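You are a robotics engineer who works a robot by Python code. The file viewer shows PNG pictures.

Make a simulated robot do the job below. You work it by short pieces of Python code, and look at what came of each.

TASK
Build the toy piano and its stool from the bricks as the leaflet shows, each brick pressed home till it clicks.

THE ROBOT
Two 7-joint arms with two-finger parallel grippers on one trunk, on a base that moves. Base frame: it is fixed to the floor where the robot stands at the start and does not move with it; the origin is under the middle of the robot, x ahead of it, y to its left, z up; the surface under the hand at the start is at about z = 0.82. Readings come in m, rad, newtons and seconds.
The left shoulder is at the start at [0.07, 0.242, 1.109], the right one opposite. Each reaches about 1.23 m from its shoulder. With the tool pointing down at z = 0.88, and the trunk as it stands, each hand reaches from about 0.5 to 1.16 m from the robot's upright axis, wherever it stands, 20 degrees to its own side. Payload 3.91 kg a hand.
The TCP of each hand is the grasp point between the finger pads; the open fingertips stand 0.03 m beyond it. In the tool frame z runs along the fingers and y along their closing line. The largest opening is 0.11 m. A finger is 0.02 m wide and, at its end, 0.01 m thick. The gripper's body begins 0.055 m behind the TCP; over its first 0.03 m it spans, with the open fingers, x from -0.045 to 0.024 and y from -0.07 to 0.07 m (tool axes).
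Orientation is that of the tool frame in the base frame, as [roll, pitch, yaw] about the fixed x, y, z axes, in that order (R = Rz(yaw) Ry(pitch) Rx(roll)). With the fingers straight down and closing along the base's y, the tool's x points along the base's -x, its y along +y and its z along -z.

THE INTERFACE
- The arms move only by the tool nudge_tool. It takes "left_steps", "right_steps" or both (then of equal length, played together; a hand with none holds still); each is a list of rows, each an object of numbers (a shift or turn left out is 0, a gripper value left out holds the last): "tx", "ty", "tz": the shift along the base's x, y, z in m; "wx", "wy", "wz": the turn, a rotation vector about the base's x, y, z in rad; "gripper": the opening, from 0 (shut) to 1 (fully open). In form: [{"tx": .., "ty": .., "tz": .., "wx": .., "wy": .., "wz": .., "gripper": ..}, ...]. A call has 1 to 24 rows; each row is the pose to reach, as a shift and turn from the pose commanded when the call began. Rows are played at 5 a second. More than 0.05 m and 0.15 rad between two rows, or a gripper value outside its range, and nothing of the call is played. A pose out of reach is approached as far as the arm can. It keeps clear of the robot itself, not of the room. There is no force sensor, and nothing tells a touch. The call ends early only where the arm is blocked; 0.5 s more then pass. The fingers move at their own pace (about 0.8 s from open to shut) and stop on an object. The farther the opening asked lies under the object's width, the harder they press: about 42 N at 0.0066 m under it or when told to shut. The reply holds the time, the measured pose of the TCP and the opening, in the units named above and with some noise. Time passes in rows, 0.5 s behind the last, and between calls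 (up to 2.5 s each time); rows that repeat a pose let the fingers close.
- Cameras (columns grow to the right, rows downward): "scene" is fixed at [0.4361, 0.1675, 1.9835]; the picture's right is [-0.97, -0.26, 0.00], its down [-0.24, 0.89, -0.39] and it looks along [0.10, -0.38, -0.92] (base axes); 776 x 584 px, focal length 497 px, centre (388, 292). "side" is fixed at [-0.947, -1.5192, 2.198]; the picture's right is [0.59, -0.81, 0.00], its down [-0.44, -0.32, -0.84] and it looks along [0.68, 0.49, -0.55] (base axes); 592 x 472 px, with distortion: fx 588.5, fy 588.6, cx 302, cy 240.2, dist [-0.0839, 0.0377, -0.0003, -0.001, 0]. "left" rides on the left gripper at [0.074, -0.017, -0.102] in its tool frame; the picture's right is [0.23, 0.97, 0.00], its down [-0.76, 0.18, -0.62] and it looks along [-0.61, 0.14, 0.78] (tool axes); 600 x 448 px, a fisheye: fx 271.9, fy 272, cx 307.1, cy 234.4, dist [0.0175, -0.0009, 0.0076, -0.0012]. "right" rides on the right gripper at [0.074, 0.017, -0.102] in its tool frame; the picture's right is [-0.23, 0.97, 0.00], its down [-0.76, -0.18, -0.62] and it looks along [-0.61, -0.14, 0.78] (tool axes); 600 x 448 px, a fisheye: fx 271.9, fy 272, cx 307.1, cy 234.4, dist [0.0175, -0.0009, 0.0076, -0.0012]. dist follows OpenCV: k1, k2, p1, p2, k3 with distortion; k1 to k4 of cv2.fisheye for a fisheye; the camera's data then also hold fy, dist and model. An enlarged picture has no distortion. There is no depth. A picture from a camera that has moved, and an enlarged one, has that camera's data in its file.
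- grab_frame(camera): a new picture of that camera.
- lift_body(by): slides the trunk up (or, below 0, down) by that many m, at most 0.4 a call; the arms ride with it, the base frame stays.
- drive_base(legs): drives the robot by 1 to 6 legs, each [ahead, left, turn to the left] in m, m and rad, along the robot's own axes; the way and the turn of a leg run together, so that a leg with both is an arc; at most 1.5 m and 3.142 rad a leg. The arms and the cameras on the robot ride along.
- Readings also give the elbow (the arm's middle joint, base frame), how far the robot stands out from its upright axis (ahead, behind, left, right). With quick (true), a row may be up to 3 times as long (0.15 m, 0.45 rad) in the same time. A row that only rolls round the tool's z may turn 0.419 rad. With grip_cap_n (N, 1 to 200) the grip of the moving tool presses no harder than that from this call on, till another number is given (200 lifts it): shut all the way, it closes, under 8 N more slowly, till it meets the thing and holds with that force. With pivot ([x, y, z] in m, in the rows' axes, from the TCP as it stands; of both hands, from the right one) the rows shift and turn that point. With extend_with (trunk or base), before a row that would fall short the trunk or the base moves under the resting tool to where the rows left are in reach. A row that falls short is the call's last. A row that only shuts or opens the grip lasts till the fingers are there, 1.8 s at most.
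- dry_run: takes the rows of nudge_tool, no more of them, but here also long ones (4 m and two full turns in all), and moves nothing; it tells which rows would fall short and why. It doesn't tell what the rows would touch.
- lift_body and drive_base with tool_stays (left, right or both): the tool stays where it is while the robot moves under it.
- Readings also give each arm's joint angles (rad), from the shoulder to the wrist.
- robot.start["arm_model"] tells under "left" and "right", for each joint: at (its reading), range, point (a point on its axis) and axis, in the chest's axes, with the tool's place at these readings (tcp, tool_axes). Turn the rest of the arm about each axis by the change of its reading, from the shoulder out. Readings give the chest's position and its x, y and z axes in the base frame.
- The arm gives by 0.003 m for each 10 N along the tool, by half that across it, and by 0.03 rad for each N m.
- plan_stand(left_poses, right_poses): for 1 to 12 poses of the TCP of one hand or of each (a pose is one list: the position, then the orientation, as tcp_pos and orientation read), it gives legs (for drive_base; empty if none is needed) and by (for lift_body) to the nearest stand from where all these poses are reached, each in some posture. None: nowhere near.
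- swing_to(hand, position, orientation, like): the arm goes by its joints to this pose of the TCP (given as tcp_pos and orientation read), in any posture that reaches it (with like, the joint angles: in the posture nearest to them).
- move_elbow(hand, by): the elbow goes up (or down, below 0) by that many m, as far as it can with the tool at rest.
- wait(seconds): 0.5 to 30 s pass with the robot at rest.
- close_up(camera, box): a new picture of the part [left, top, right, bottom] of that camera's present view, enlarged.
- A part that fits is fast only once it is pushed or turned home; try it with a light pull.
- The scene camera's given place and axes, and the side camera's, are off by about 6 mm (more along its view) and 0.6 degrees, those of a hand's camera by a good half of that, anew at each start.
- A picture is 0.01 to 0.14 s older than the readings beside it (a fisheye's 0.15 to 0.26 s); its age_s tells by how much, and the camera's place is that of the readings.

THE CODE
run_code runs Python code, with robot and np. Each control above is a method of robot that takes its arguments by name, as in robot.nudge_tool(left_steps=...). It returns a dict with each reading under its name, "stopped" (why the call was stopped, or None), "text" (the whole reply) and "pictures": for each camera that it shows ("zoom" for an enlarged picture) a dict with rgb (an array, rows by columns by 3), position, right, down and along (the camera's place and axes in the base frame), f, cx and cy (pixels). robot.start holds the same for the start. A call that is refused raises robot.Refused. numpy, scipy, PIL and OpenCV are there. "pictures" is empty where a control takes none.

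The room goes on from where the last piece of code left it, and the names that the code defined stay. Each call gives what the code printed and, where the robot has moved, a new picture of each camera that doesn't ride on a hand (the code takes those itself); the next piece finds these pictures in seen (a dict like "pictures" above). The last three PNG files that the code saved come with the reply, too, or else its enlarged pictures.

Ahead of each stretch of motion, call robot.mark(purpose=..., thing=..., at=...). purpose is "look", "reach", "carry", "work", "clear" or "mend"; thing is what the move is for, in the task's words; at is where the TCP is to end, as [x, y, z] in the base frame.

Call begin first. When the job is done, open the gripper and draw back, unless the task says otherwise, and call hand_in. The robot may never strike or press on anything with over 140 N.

Request:
begin()

```text
The code runs in /workdir/runs/start0.
t: 0.0
left_tcp_pos: [0.8425, -0.109, 1.1706]
left_orientation: [3.139, 0.0, -3.14]
left_gripper_width: 0.1099
left_joint angles: [1.625, 0.15, -1.124, 1.29, 1.487, -2.016, 1.133]
left_elbow: [0.6112, 0.2898, 1.1534]
right_tcp_pos: [0.531, -0.6263, 1.1433]
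right_orientation: [3.14, -0.002, -3.141]
right_gripper_width: 0.11
right_joint angles: [0.691, 1.592, -0.227, 1.981, -1.365, 1.983, -2.698]
right_elbow: [0.0962, -0.7831, 1.1338]
trunk travel left (down, up): [-0.554, 0.386]
robot x, y, heading: [0.0037, 0.0012, -0.002]
stands out: [0.905, 0.27, 0.379, 0.868]
chest position: [0.0094, -0.0062, 1.1077]
chest axes: [[1.0, 0.0, -0.0085], [0.0, 1.0, 0.005], [0.0085, -0.005, 1.0]]
at 0 s; pictures: scene, side
```

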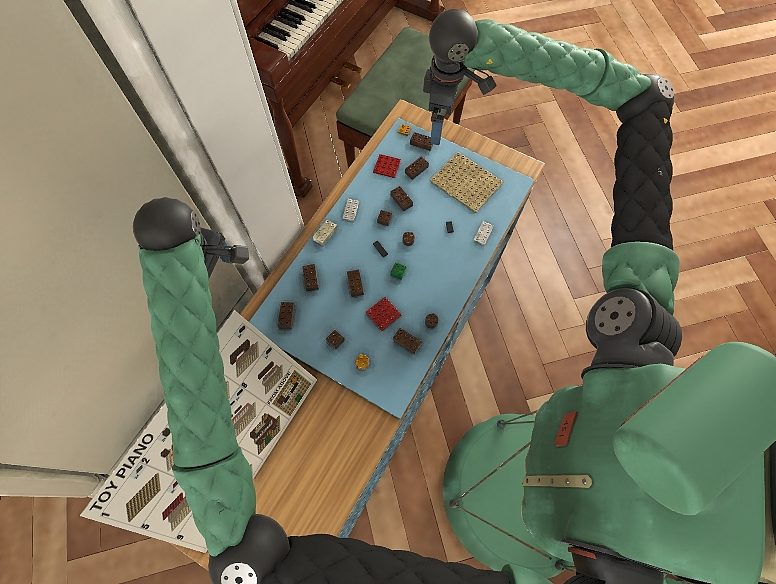

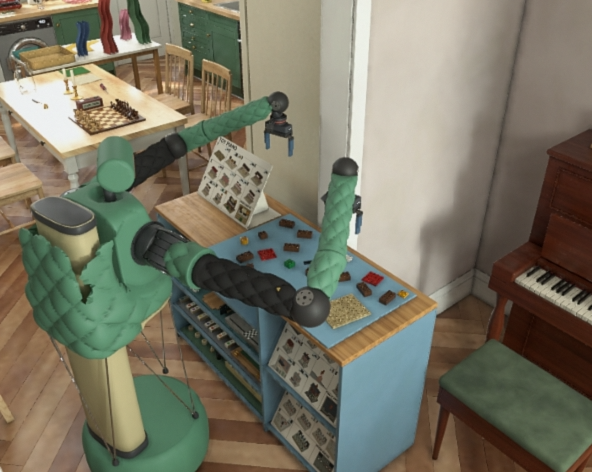

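```python
from PIL import Image
import cv2, json
print(robot.start.keys())
for k,v in robot.start.items():
    if k not in ('pictures','text'): print(k, v)
def save(p,name,s=1):
    im=Image.fromarray(p['rgb'])
    if s!=1: im=im.resize((int(im.width*s),int(im.height*s)),Image.LANCZOS)
    im.save(name)
r=robot.close_up(camera='side',box=[185,125,295,235]); save(r['pictures']['zoom'],'a.png')
print({k:v for k,v in r['pictures']['zoom'].items() if k!='rgb'}, r['pictures']['zoom']['rgb'].shape)
r=robot.grab_frame(camera='left'); save(r['pictures']['left'],'b.png',1.5)
print({k:v for k,v in r['pictures']['left'].items() if k!='rgb'})
r=robot.grab_frame(camera='right'); save(r['pictures']['right'],'c.png',1.5)
print({k:v for k,v in r['pictures']['right'].items() if k!='rgb'})
```

```text
dict_keys(['stopped', 'text', 't', 'left_tcp_pos', 'left_orientation', 'left_gripper_width', 'left_joint angles', 'left_elbow', 'right_tcp_pos', 'right_orientation', 'right_gripper_width', 'right_joint angles', 'right_elbow', 'trunk travel left (down, up)', 'robot x, y, heading', 'stands out', 'chest position', 'chest axes', 'pictures', 'arm_model'])
stopped None
t 0.0
left_tcp_pos [0.8425, -0.109, 1.1706]
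left_orientation [3.139, 0.0, -3.14]
left_gripper_width 0.1099
left_joint angles [1.625, 0.15, -1.124, 1.29, 1.487, -2.016, 1.133]
left_elbow [0.6112, 0.2898, 1.1534]
right_tcp_pos [0.531, -0.6263, 1.1433]
right_orientation [3.14, -0.002, -3.141]
right_gripper_width 0.11
right_joint angles [0.691, 1.592, -0.227, 1.981, -1.365, 1.983, -2.698]
right_elbow [0.0962, -0.7831, 1.1338]
trunk travel left (down, up) [-0.554, 0.386]
robot x, y, heading [0.0037, 0.0012, -0.002]
stands out [0.905, 0.27, 0.379, 0.868]
chest position [0.0094, -0.0062, 1.1077]
chest axes [[1.0, 0.0, -0.0085], [0.0, 1.0, 0.005], [0.0085, -0.005, 1.0]]
arm_model {'left': {'at': [1.62455, 0.1494, -1.12434, 1.28997, 1.48632, -2.01551, 1.13324], 'range': [[-1.15192, 2.96706], [-0.40143, 2.56563], [-2.56563, 2.56563], [0.03491, 2.51327], [-2.86234, 2.86234], [-2.00713, 2.00713], [-3.00197, 3.00197]], 'point': [[0.0606, 0.1614, 0.0005], [0.0606, 0.248, 0.0], [0.2207, 0.2722, 0.0099], [0.5983, 0.2956, 0.0494], [0.6926, 0.1801, 0.1178], [0.8203, -0.0961, 0.2682], [0.8212, -0.0966, 0.2132]], 'axis': [[0.0, -1.0, 0.005], [-0.0622, 0.0049, 0.9981], [-0.987, -0.149, -0.0608], [0.1202, -0.4314, -0.8941], [-0.3764, 0.8136, -0.4432], [-0.9052, -0.4248, -0.0111], [-0.0162, 0.0084, 0.9998]], 'slides': [False, False, False, False, False, False, False], 'tcp': [0.8234, -0.0977, 0.0782], 'tool_axes': [[-0.9999, -0.0012, -0.0162], [-0.0011, 1.0, -0.0084], [0.0162, -0.0084, -0.9998]]}, 'right': {'at': [0.6908, 1.59122, -0.22724, 1.98112, -1.36502, 1.98234, -2.6981], 'range': [[-1.15192, 2.96706], [-0.40143, 2.56563], [-2.56563, 2.56563], [0.03491, 2.51327], [-2.86234, 2.86234], [-2.00713, 2.00713], [-3.00197, 3.00197]], 'point': [[0.0606, -0.1504, 0.002], [0.0606, -0.237, 0.0024], [0.0584, -0.3992, 0.0058], [0.0865, -0.7777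, 0.0305], [0.2305, -0.7484, 0.1032], [0.5095, -0.6138, 0.242], [0.5103, -0.6142, 0.187]], 'axis': [[0.0, -1.0, 0.005], [-0.7653, -0.0032, -0.6436], [-0.0132, -0.9997, 0.0206], [-0.4546, 0.0244, 0.8904], [0.8219, 0.3967, 0.4088], [-0.4289, 0.9032, -0.0141], [0.0148, -0.0086, -0.9999]], 'slides': [False, False, False, False, False, False, False], 'tcp': [0.5123, -0.6154, 0.052], 'tool_axes': [[-0.9999, 0.0, -0.0148], [0.0002, 1.0, -0.0086], [0.0148, -0.0086, -0.9999]]}}
{'position': array([-0.947 , -1.5192,  2.198 ]), 'right': array([ 0.5859, -0.8104,  0.    ]), 'down': array([-0.4444, -0.3213, -0.8362]), 'along': array([ 0.6776,  0.49  , -0.5484]), 'f': 2532.4, 'cx': 564.2, 'cy': 498.3, 'age_s': 0.045} (476, 592, 3)
{'position': array([ 0.7695, -0.1273,  1.2719]), 'right': array([-0.2283,  0.9736,  0.0018]), 'down': array([0.7626, 0.1776, 0.6219]), 'along': array([ 0.6052,  0.1434, -0.7831]), 'f': 271.9, 'cx': 307.1, 'cy': 234.4, 'fy': 272.0, 'dist': array([ 0.0175, -0.0009,  0.0076, -0.0012]), 'model': 'fisheye', 'age_s': 0.245}
{'position': array([ 0.4589, -0.609 ,  1.2458]), 'right': array([2.276e-01, 9.737e-01, 4.000e-04]), 'down': array([ 0.7629, -0.1785,  0.6214]), 'along': array([ 0.6052, -0.1411, -0.7835]), 'f': 271.9, 'cx': 307.1, 'cy': 234.4, 'fy': 272.0, 'dist': array([ 0.0175, -0.0009,  0.0076, -0.0012]), 'model': 'fisheye', 'age_s': 0.207}
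at 0 s; pictures: a.png, b.png, c.png
```

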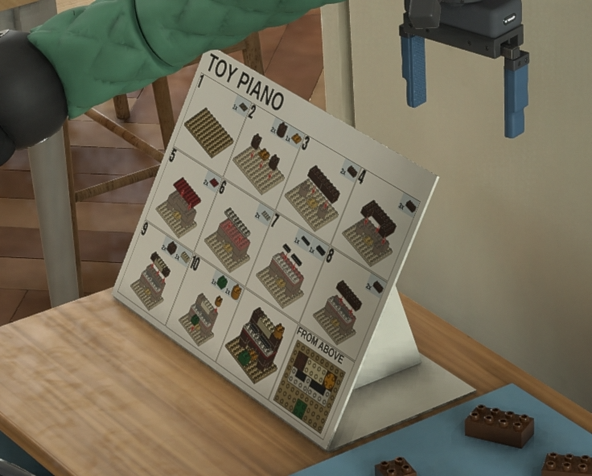

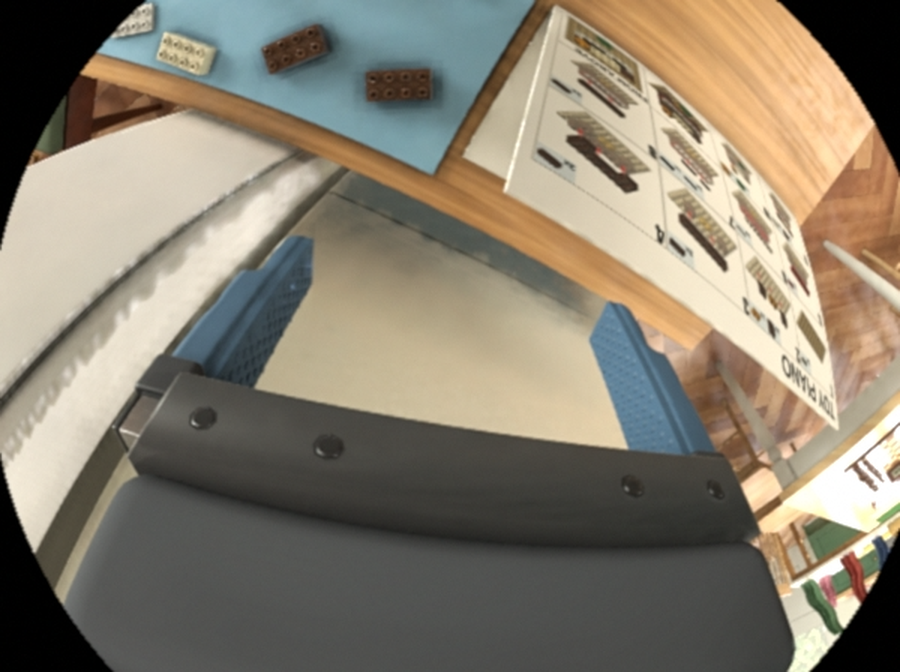

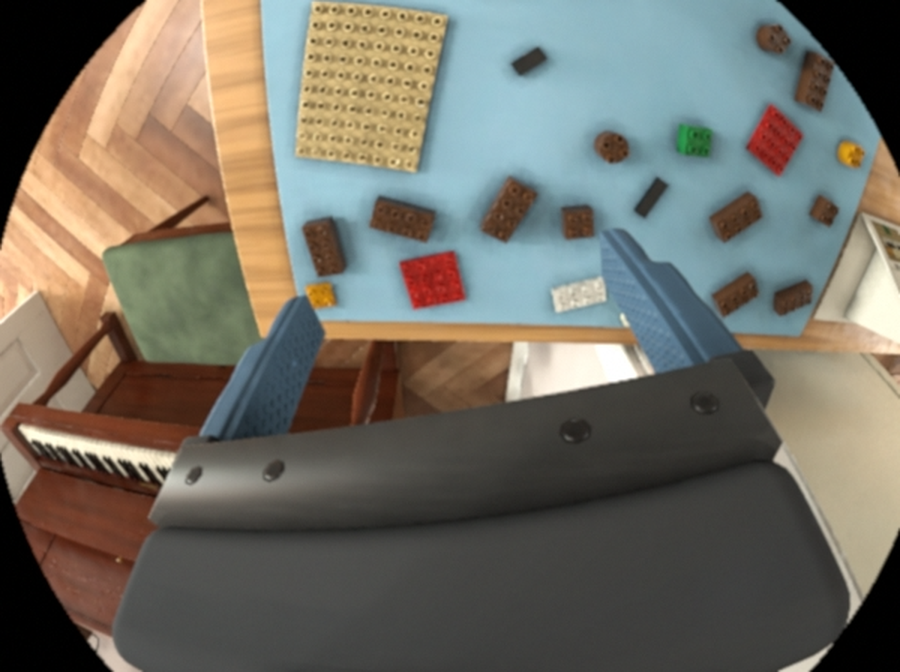

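```python
def cu(cam,box,name=None,s=1):
    r=robot.close_up(camera=cam,box=[float(b) for b in box]); p=r['pictures']['zoom']
    if name: save(p,name,s)
    return p
p=cu('scene',[215,300,325,390],'a.png',1.5); print(p['f'],p['rgb'].shape)
p=cu('scene',[215,365,325,460],'b.png',1.5)
p=cu('scene',[80,420,220,560],'c.png',1.5)
```

```text
3224.8 (584, 776, 3)
at 0 s; pictures: a.png, b.png, c.png
```

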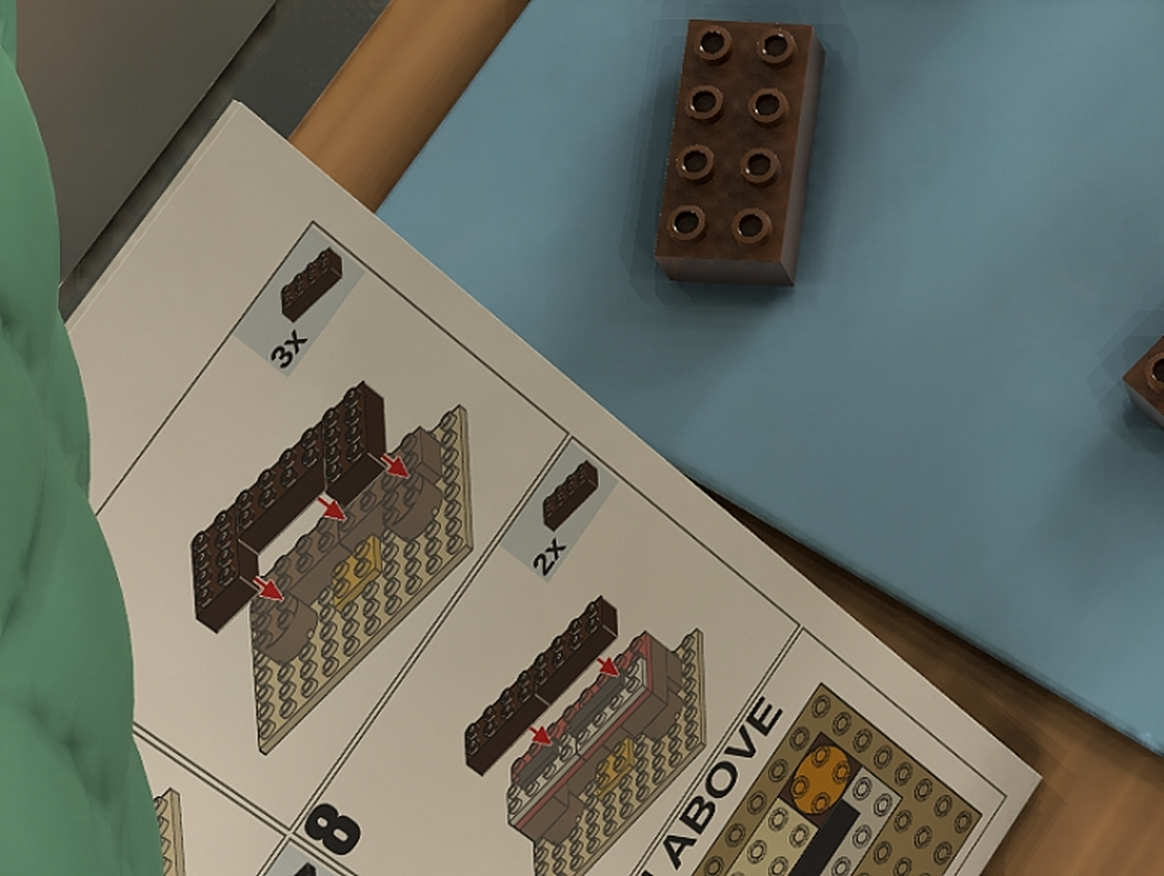

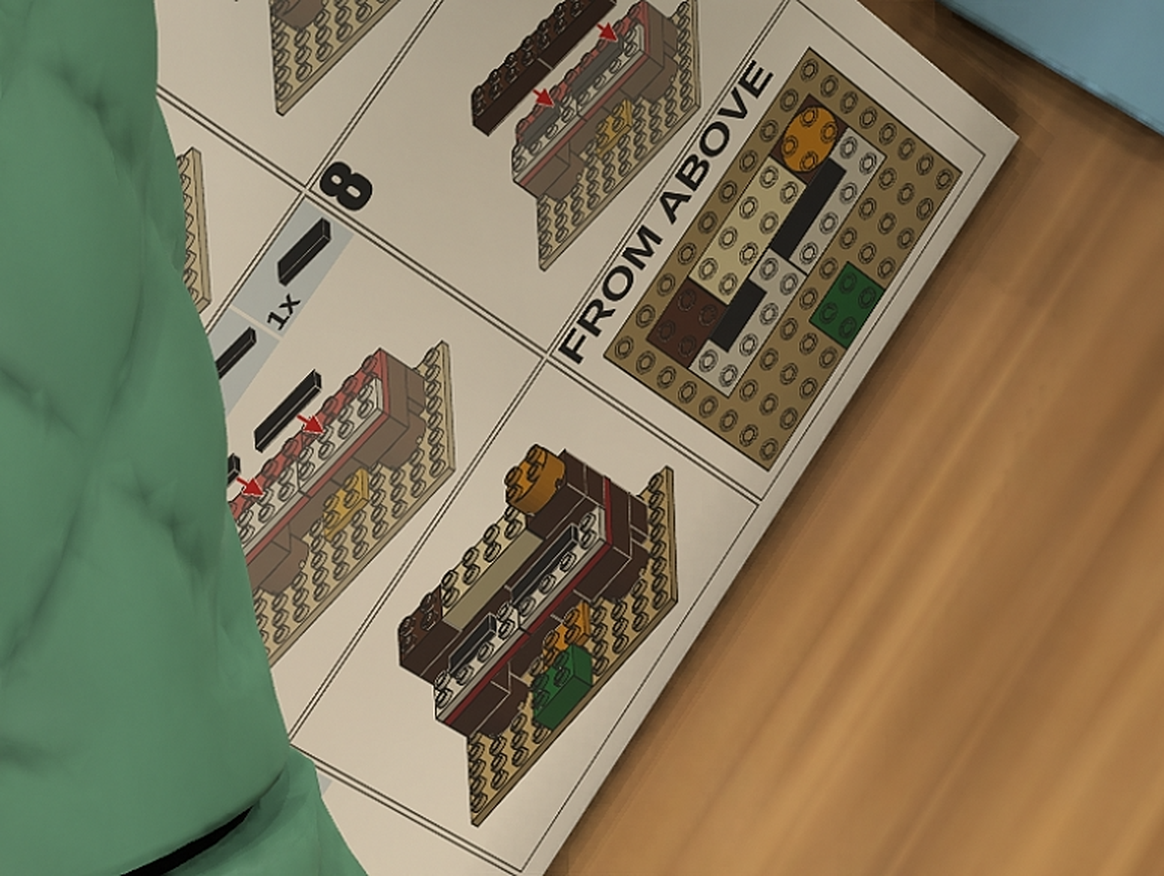

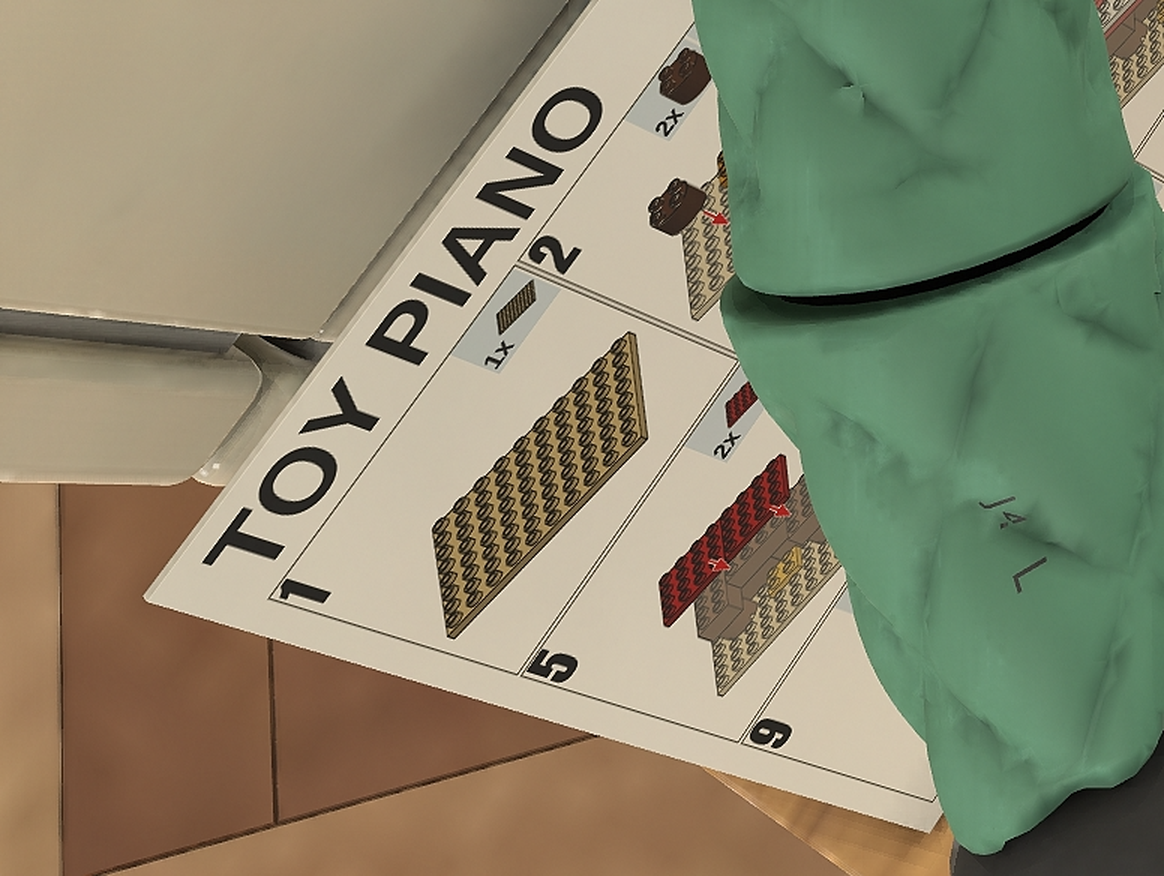

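```python
p=cu('side',[195,135,275,225],'a.png',2); print(p['f'],p['rgb'].shape)
p=cu('side',[200,145,255,190],'b.png',2); print(p['f'],p['rgb'].shape)
p=cu('left',[330,0,570,290],'c.png',2); print(p['f'],p['rgb'].shape,{k:v for k,v in p.items() if k!='rgb'})
```

```text
3099.1 (476, 592, 3)
6175.1 (476, 592, 3)
245.3 (600, 600, 3) {'position': array([ 0.7695, -0.1273,  1.2719]), 'right': array([-0.2283,  0.9736,  0.0018]), 'down': array([0.7626, 0.1776, 0.6219]), 'along': array([ 0.6052,  0.1434, -0.7831]), 'f': 245.3, 'cx': 73.6, 'cy': 526.1, 'age_s': 0.245}
at 0 s; pictures: a.png, b.png, c.png
```

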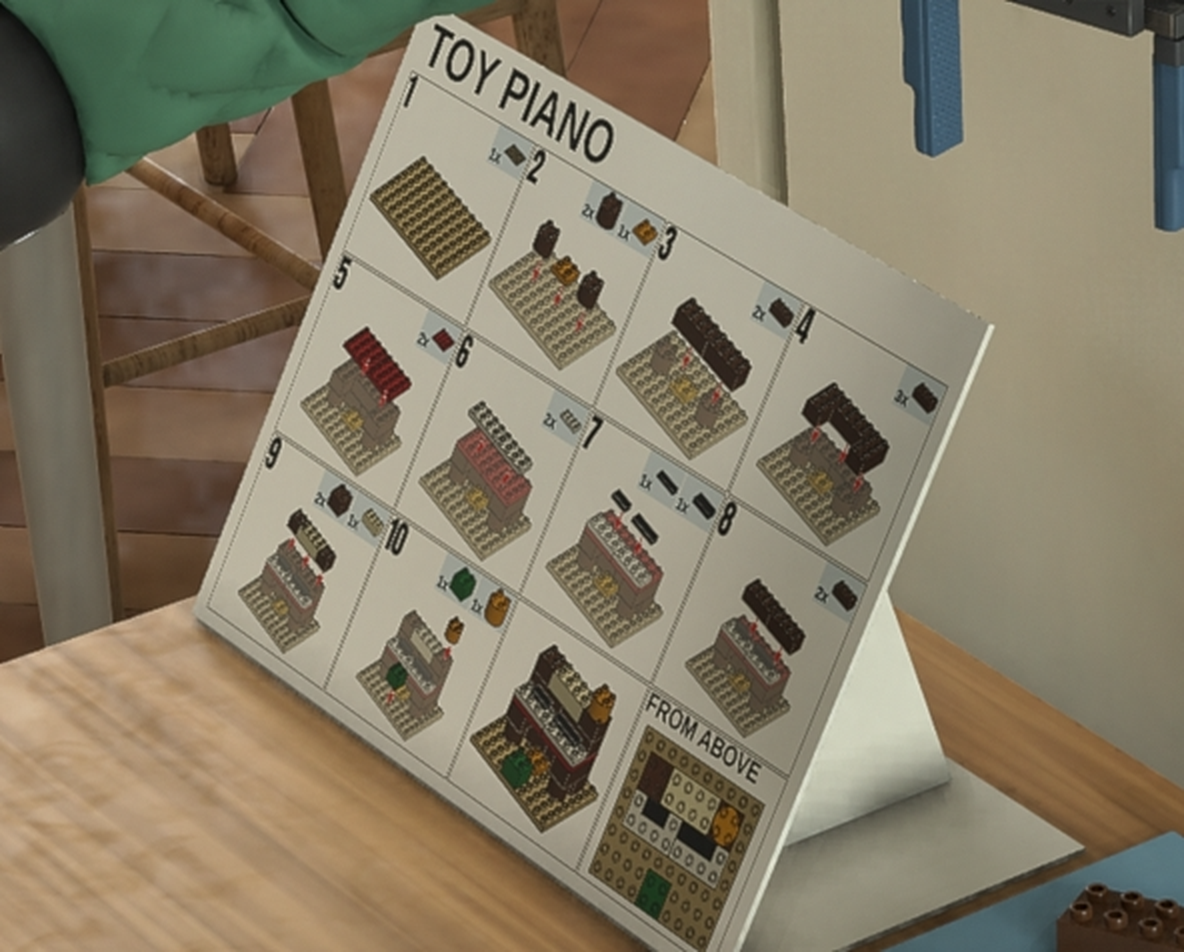

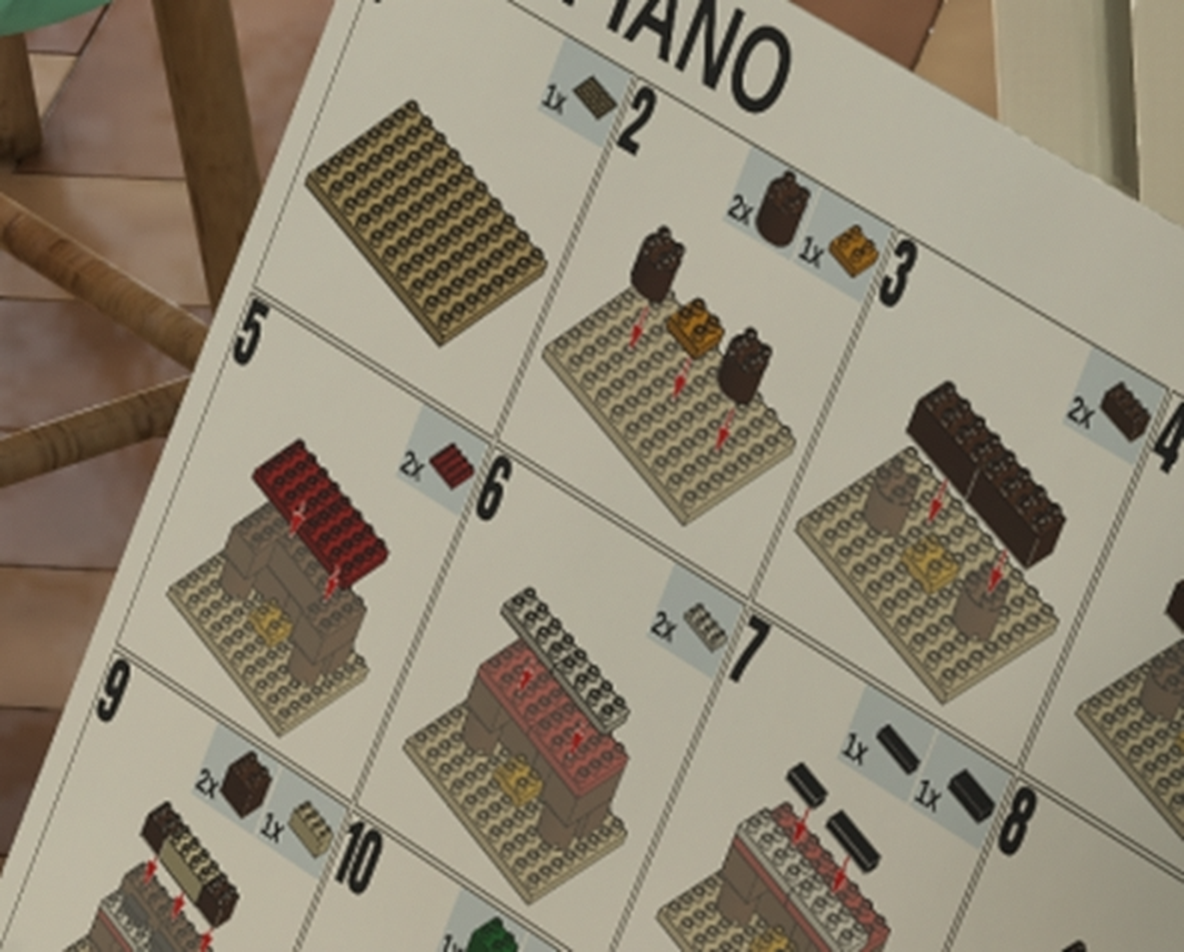

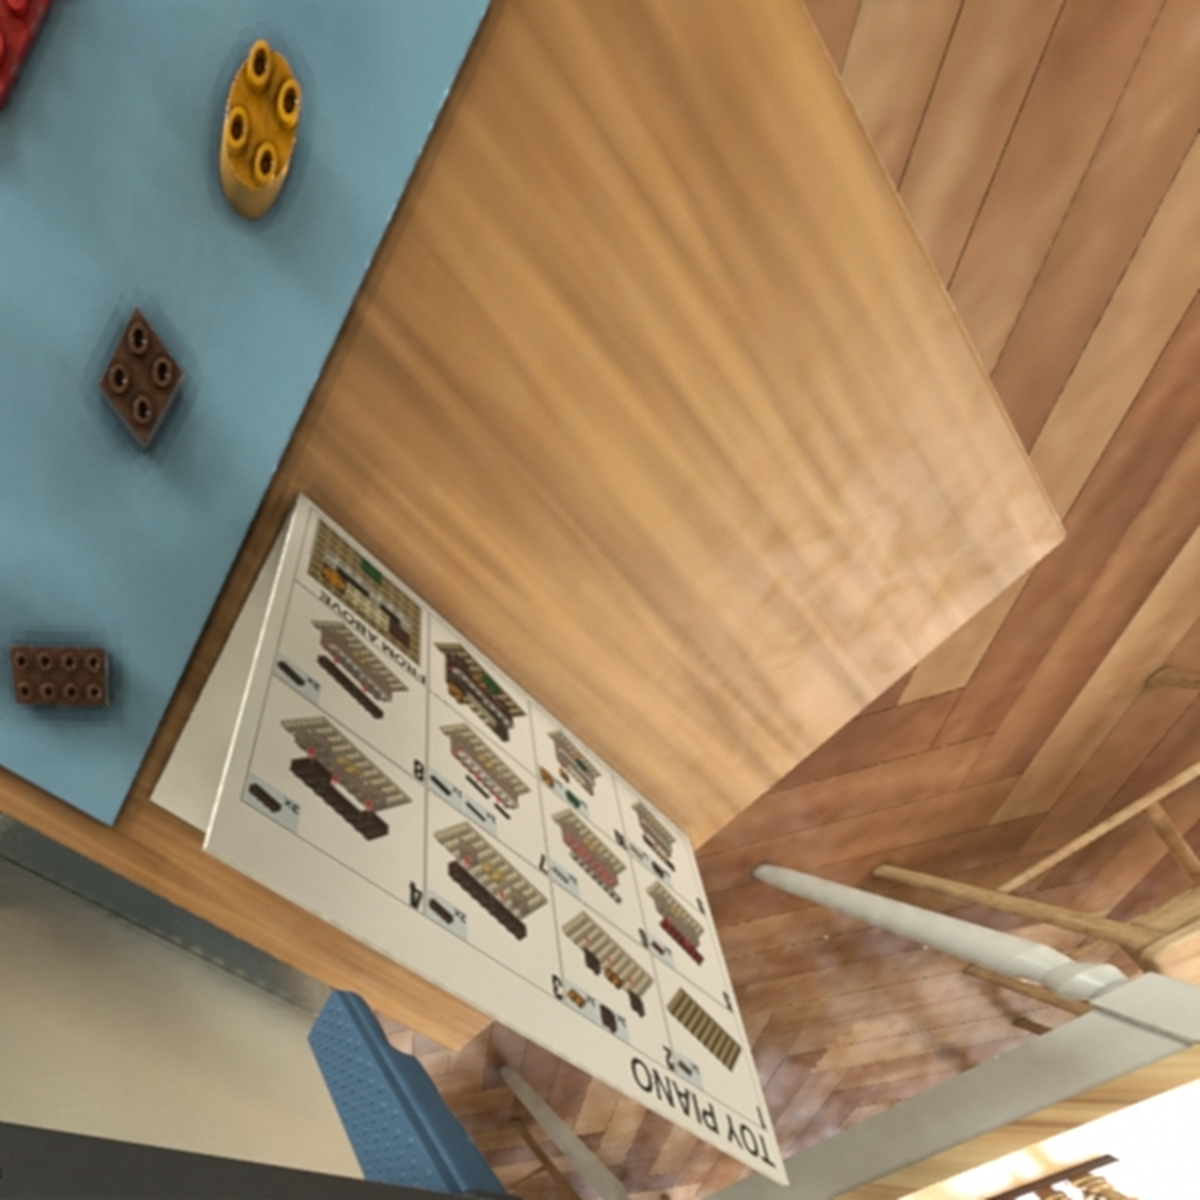

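```python
def K(p): return np.array([[p['f'],0,p['cx']],[0,p.get('fy',p['f']),p['cy']],[0,0,1.]])
K0=np.array([[2532.4,0,564.2],[0,2532.4,498.3],[0,0,1]])
src=np.array([[205,51],[436,177],[325,450],[113,296]],float)
nrm=(np.linalg.inv(K0)@np.c_[src,np.ones(4)].T).T[:,:2]
W,Hh=2400,1950
Hs=cv2.getPerspectiveTransform(np.float32([[0,0],[W,0],[W,Hh],[0,Hh]]),np.float32(nrm*1000)); Hs=np.diag([1e-3,1e-3,1])@Hs
acc=np.zeros((Hh,W,3));wt=np.zeros((Hh,W,1))
for x0 in (200,222,244):
  for y0 in (135,158,181,200):
    for rep in range(1):
      p=cu('side',[x0,y0,x0+45,y0+36])
      M=K(p)@Hs
      im=cv2.warpPerspective(p['rgb'].astype(np.float32),M,(W,Hh),flags=cv2.INTER_CUBIC|cv2.WARP_INVERSE_MAP)
      m=np.zeros(p['rgb'].shape[:2],np.float32); m[4:-4,4:-4]=1
      m=cv2.warpPerspective(m,M,(W,Hh),flags=cv2.INTER_NEAREST|cv2.WARP_INVERSE_MAP)[...,None]
      acc+=im*m; wt+=m
leaf=np.clip(acc/np.maximum(wt,1e-6)*1.25,0,255).astype(np.uint8)
Image.fromarray(leaf).save('leaf.png')
Image.fromarray(leaf[150:850,0:1250]).save('a.png')
Image.fromarray(leaf[150:850,1150:]).save('b.png')
Image.fromarray(leaf).resize((1400,1137),Image.LANCZOS).save('c.png')
```

```text
at 0 s; pictures: a.png, b.png, c.png
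```

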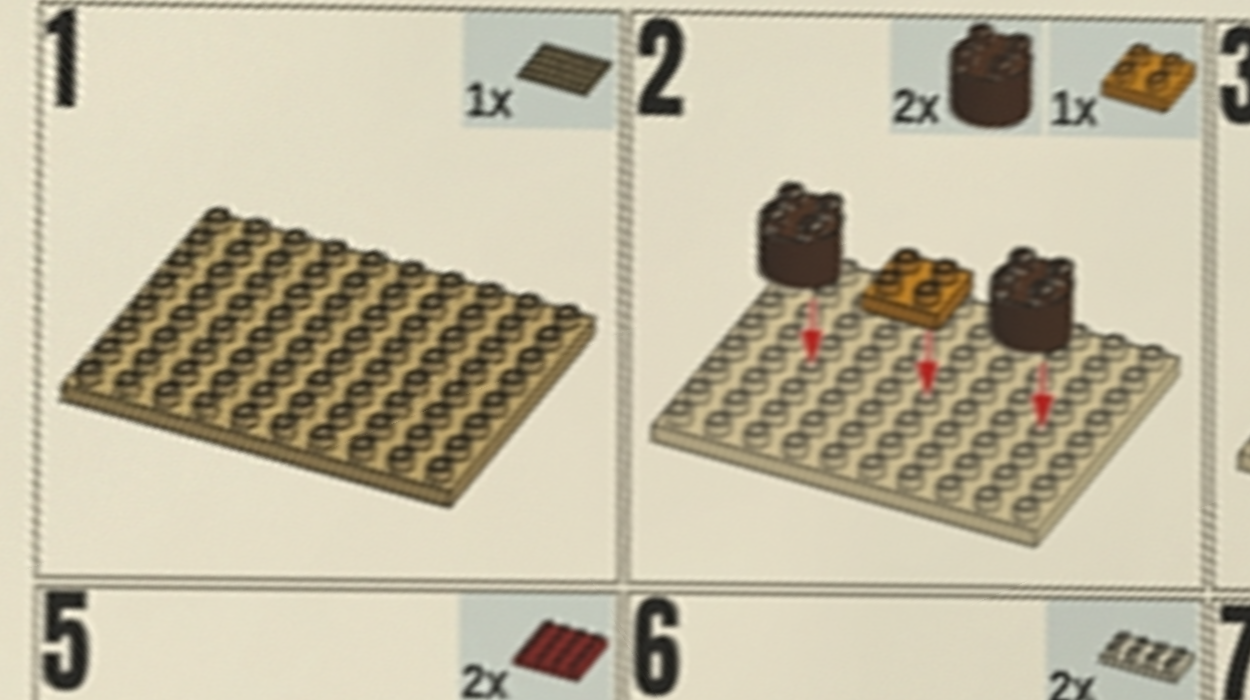

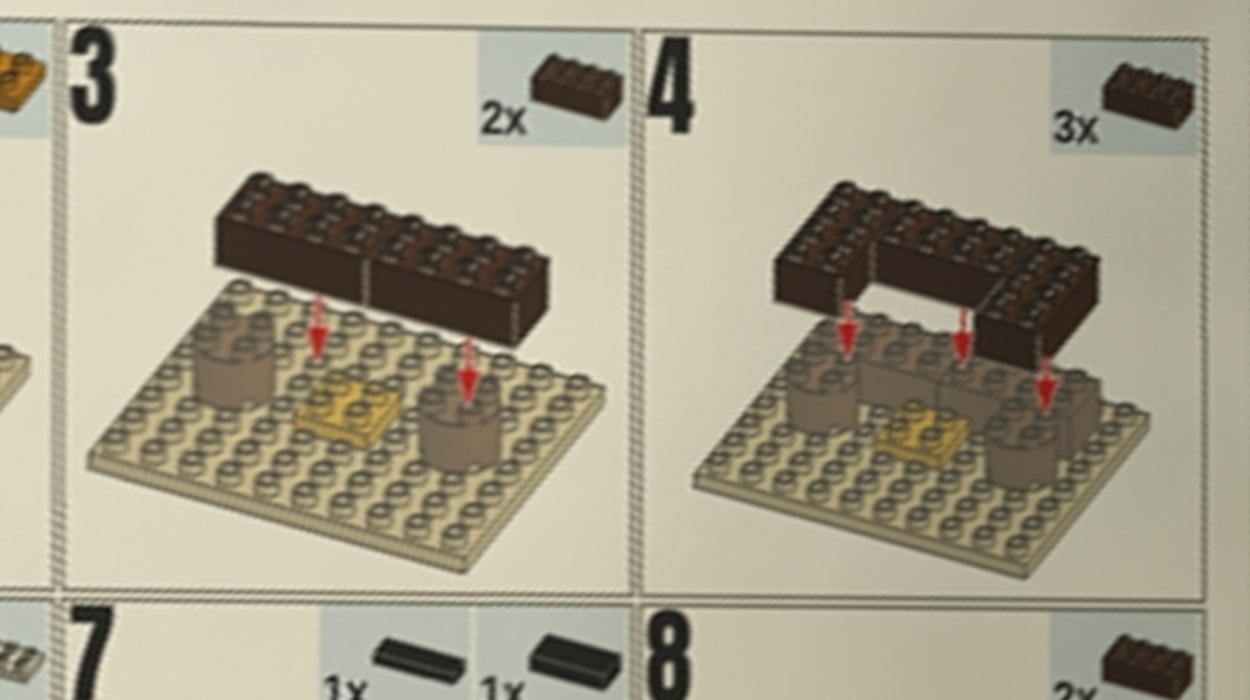

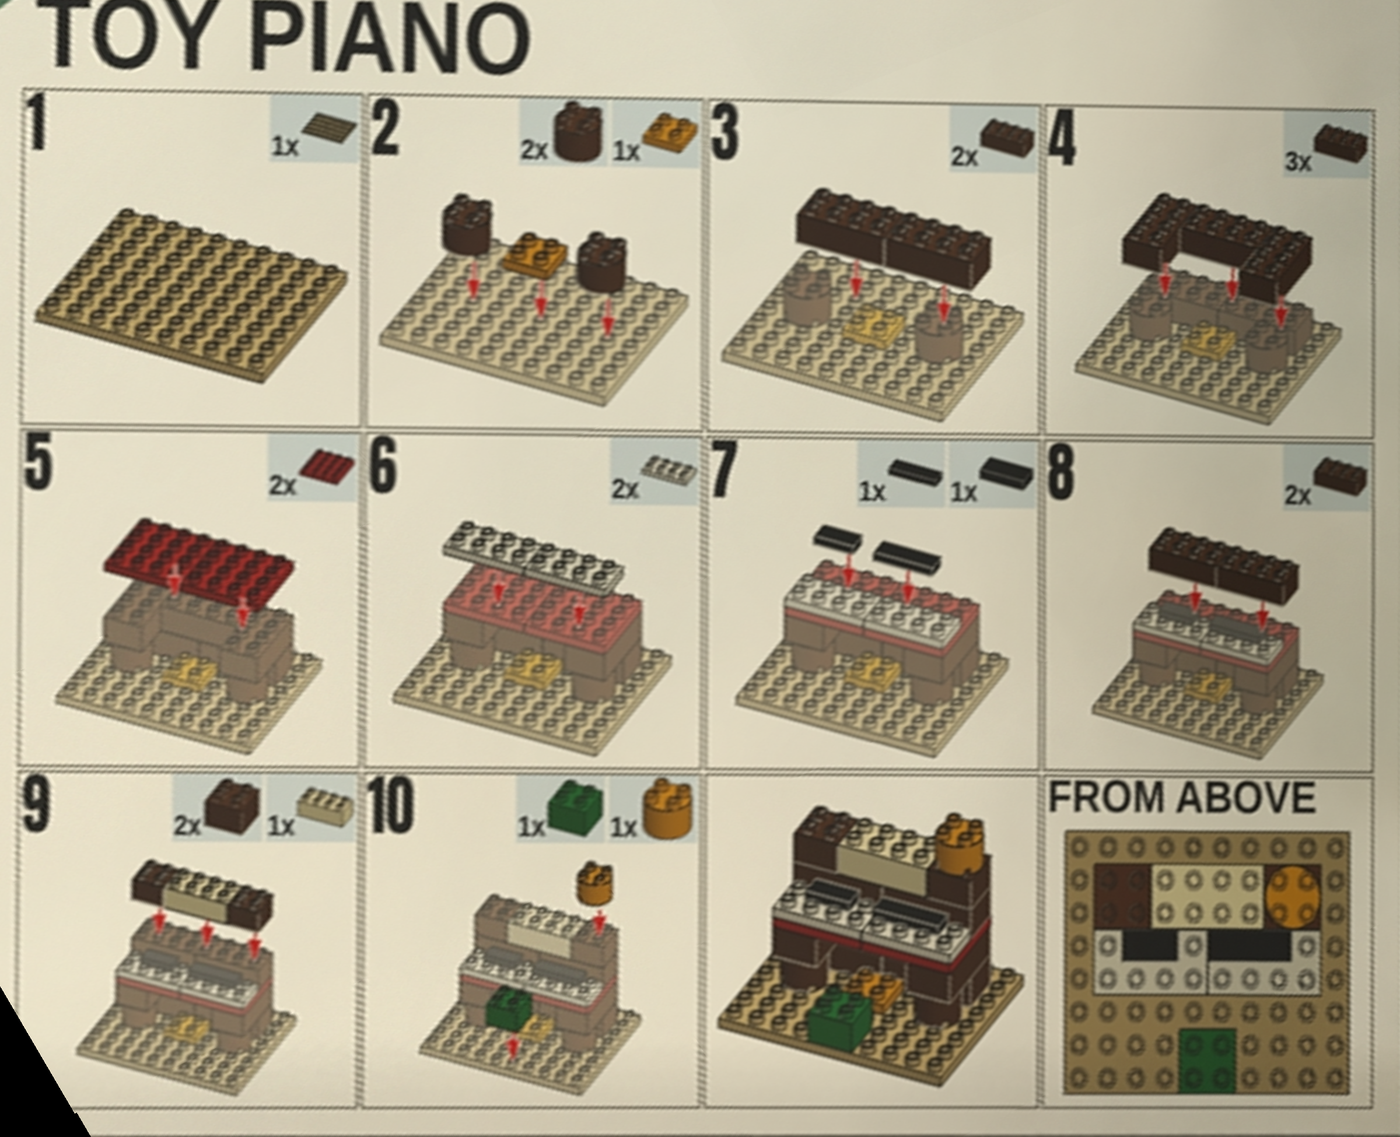

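```python
Image.fromarray(leaf[720:1350,0:1250]).save('a.png')
Image.fromarray(leaf[720:1350,1150:]).save('b.png')
Image.fromarray(leaf[1300:1950,0:1850]).save('c.png')
```

```text
at 0 s; pictures: a.png, b.png, c.png
```

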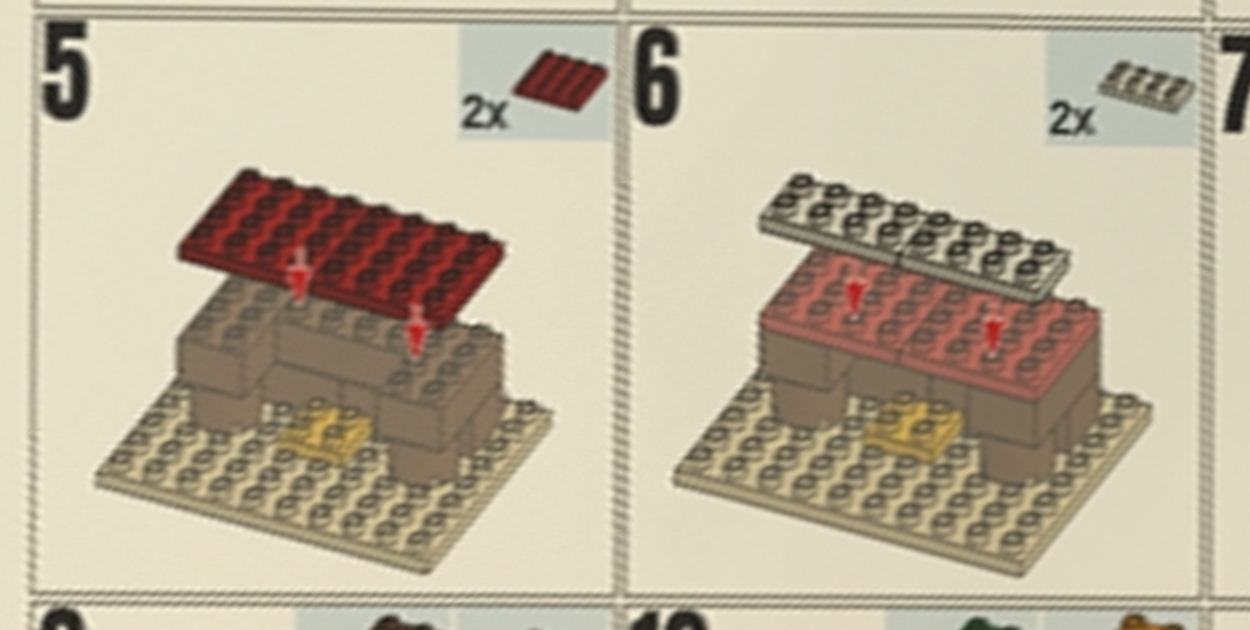

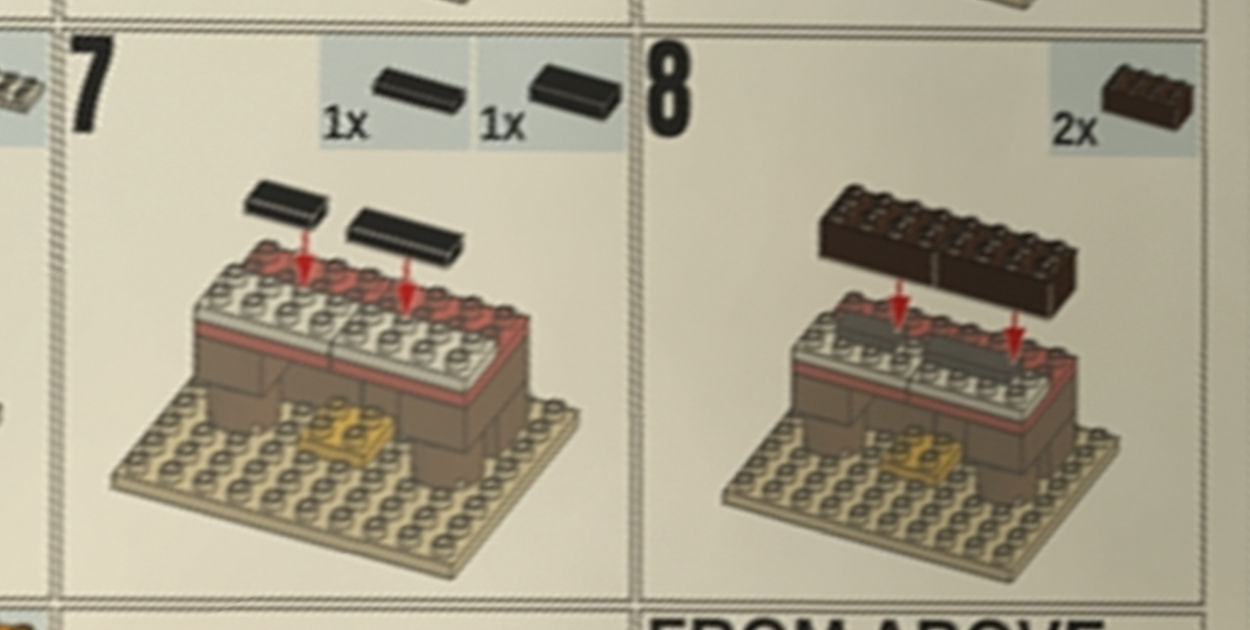

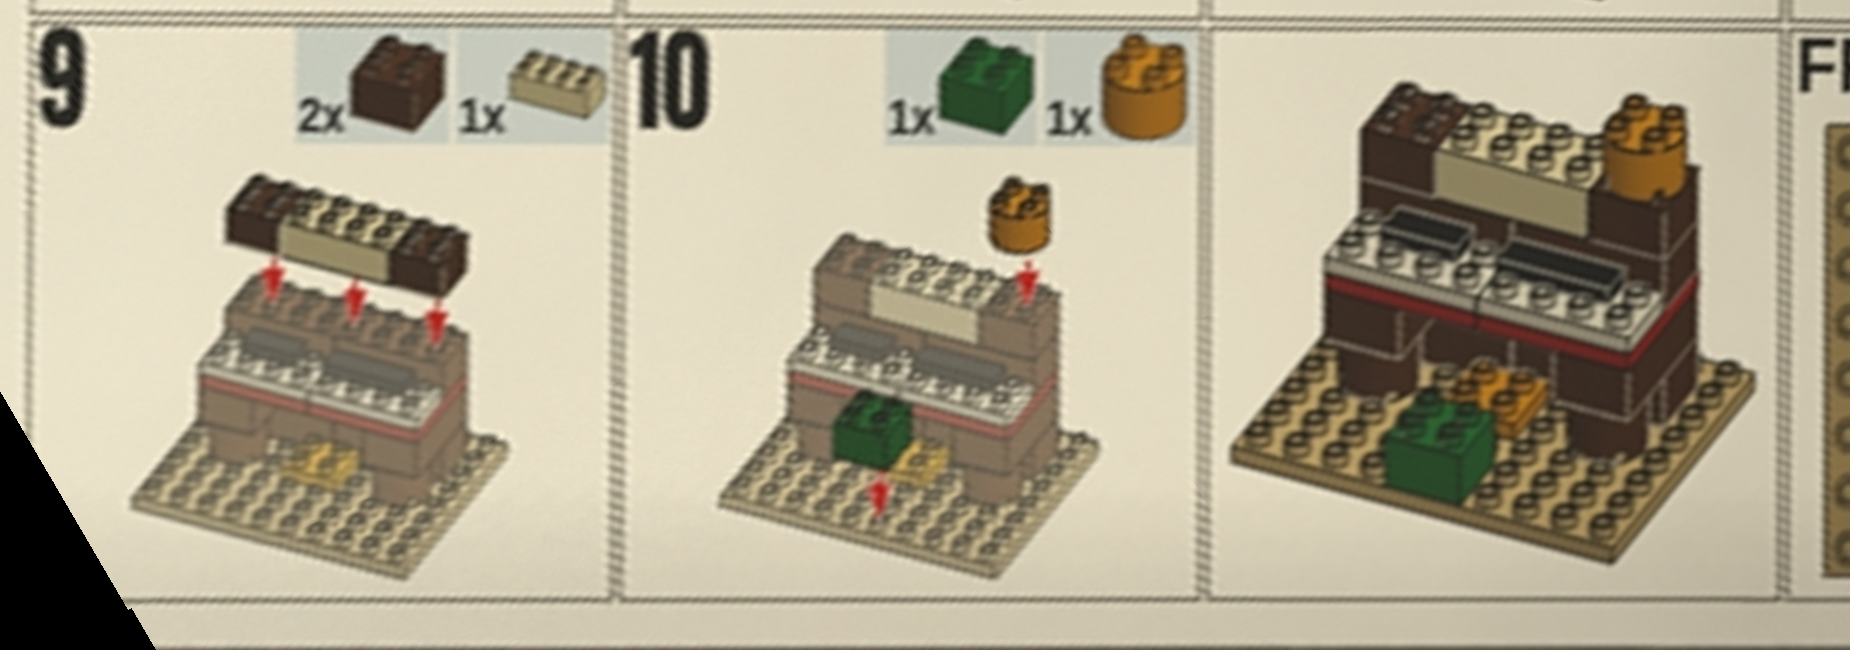

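```python
Z={}
Z[0]=cu('scene',[365,115,510,224],'a.png',1.5)
Z[1]=cu('scene',[305,185,505,285],'b.png',1.5)
Z[2]=cu('scene',[270,255,450,380],'c.png',1.5)
for k in Z: print({kk:v for kk,v in Z[k].items() if kk!='rgb'})
```

```text
{'position': array([0.4361, 0.1675, 1.9835]), 'right': array([-0.9662, -0.258 ,  0.    ]), 'down': array([-0.2371,  0.8882, -0.3935]), 'along': array([ 0.1015, -0.3801, -0.9193]), 'f': 2659.7, 'cx': 123.1, 'cy': 947.6, 'age_s': 0.047}
{'position': array([0.4361, 0.1675, 1.9835]), 'right': array([-0.9662, -0.258 ,  0.    ]), 'down': array([-0.2371,  0.8882, -0.3935]), 'along': array([ 0.1015, -0.3801, -0.9193]), 'f': 1928.3, 'cx': 322.0, 'cy': 513.2, 'age_s': 0.047}
{'position': array([0.4361, 0.1675, 1.9835]), 'right': array([-0.9662, -0.258 ,  0.    ]), 'down': array([-0.2371,  0.8882, -0.3935]), 'along': array([ 0.1015, -0.3801, -0.9193]), 'f': 2142.5, 'cx': 508.7, 'cy': 182.1, 'age_s': 0.047}
at 0 s; pictures: a.png, b.png, c.png
```

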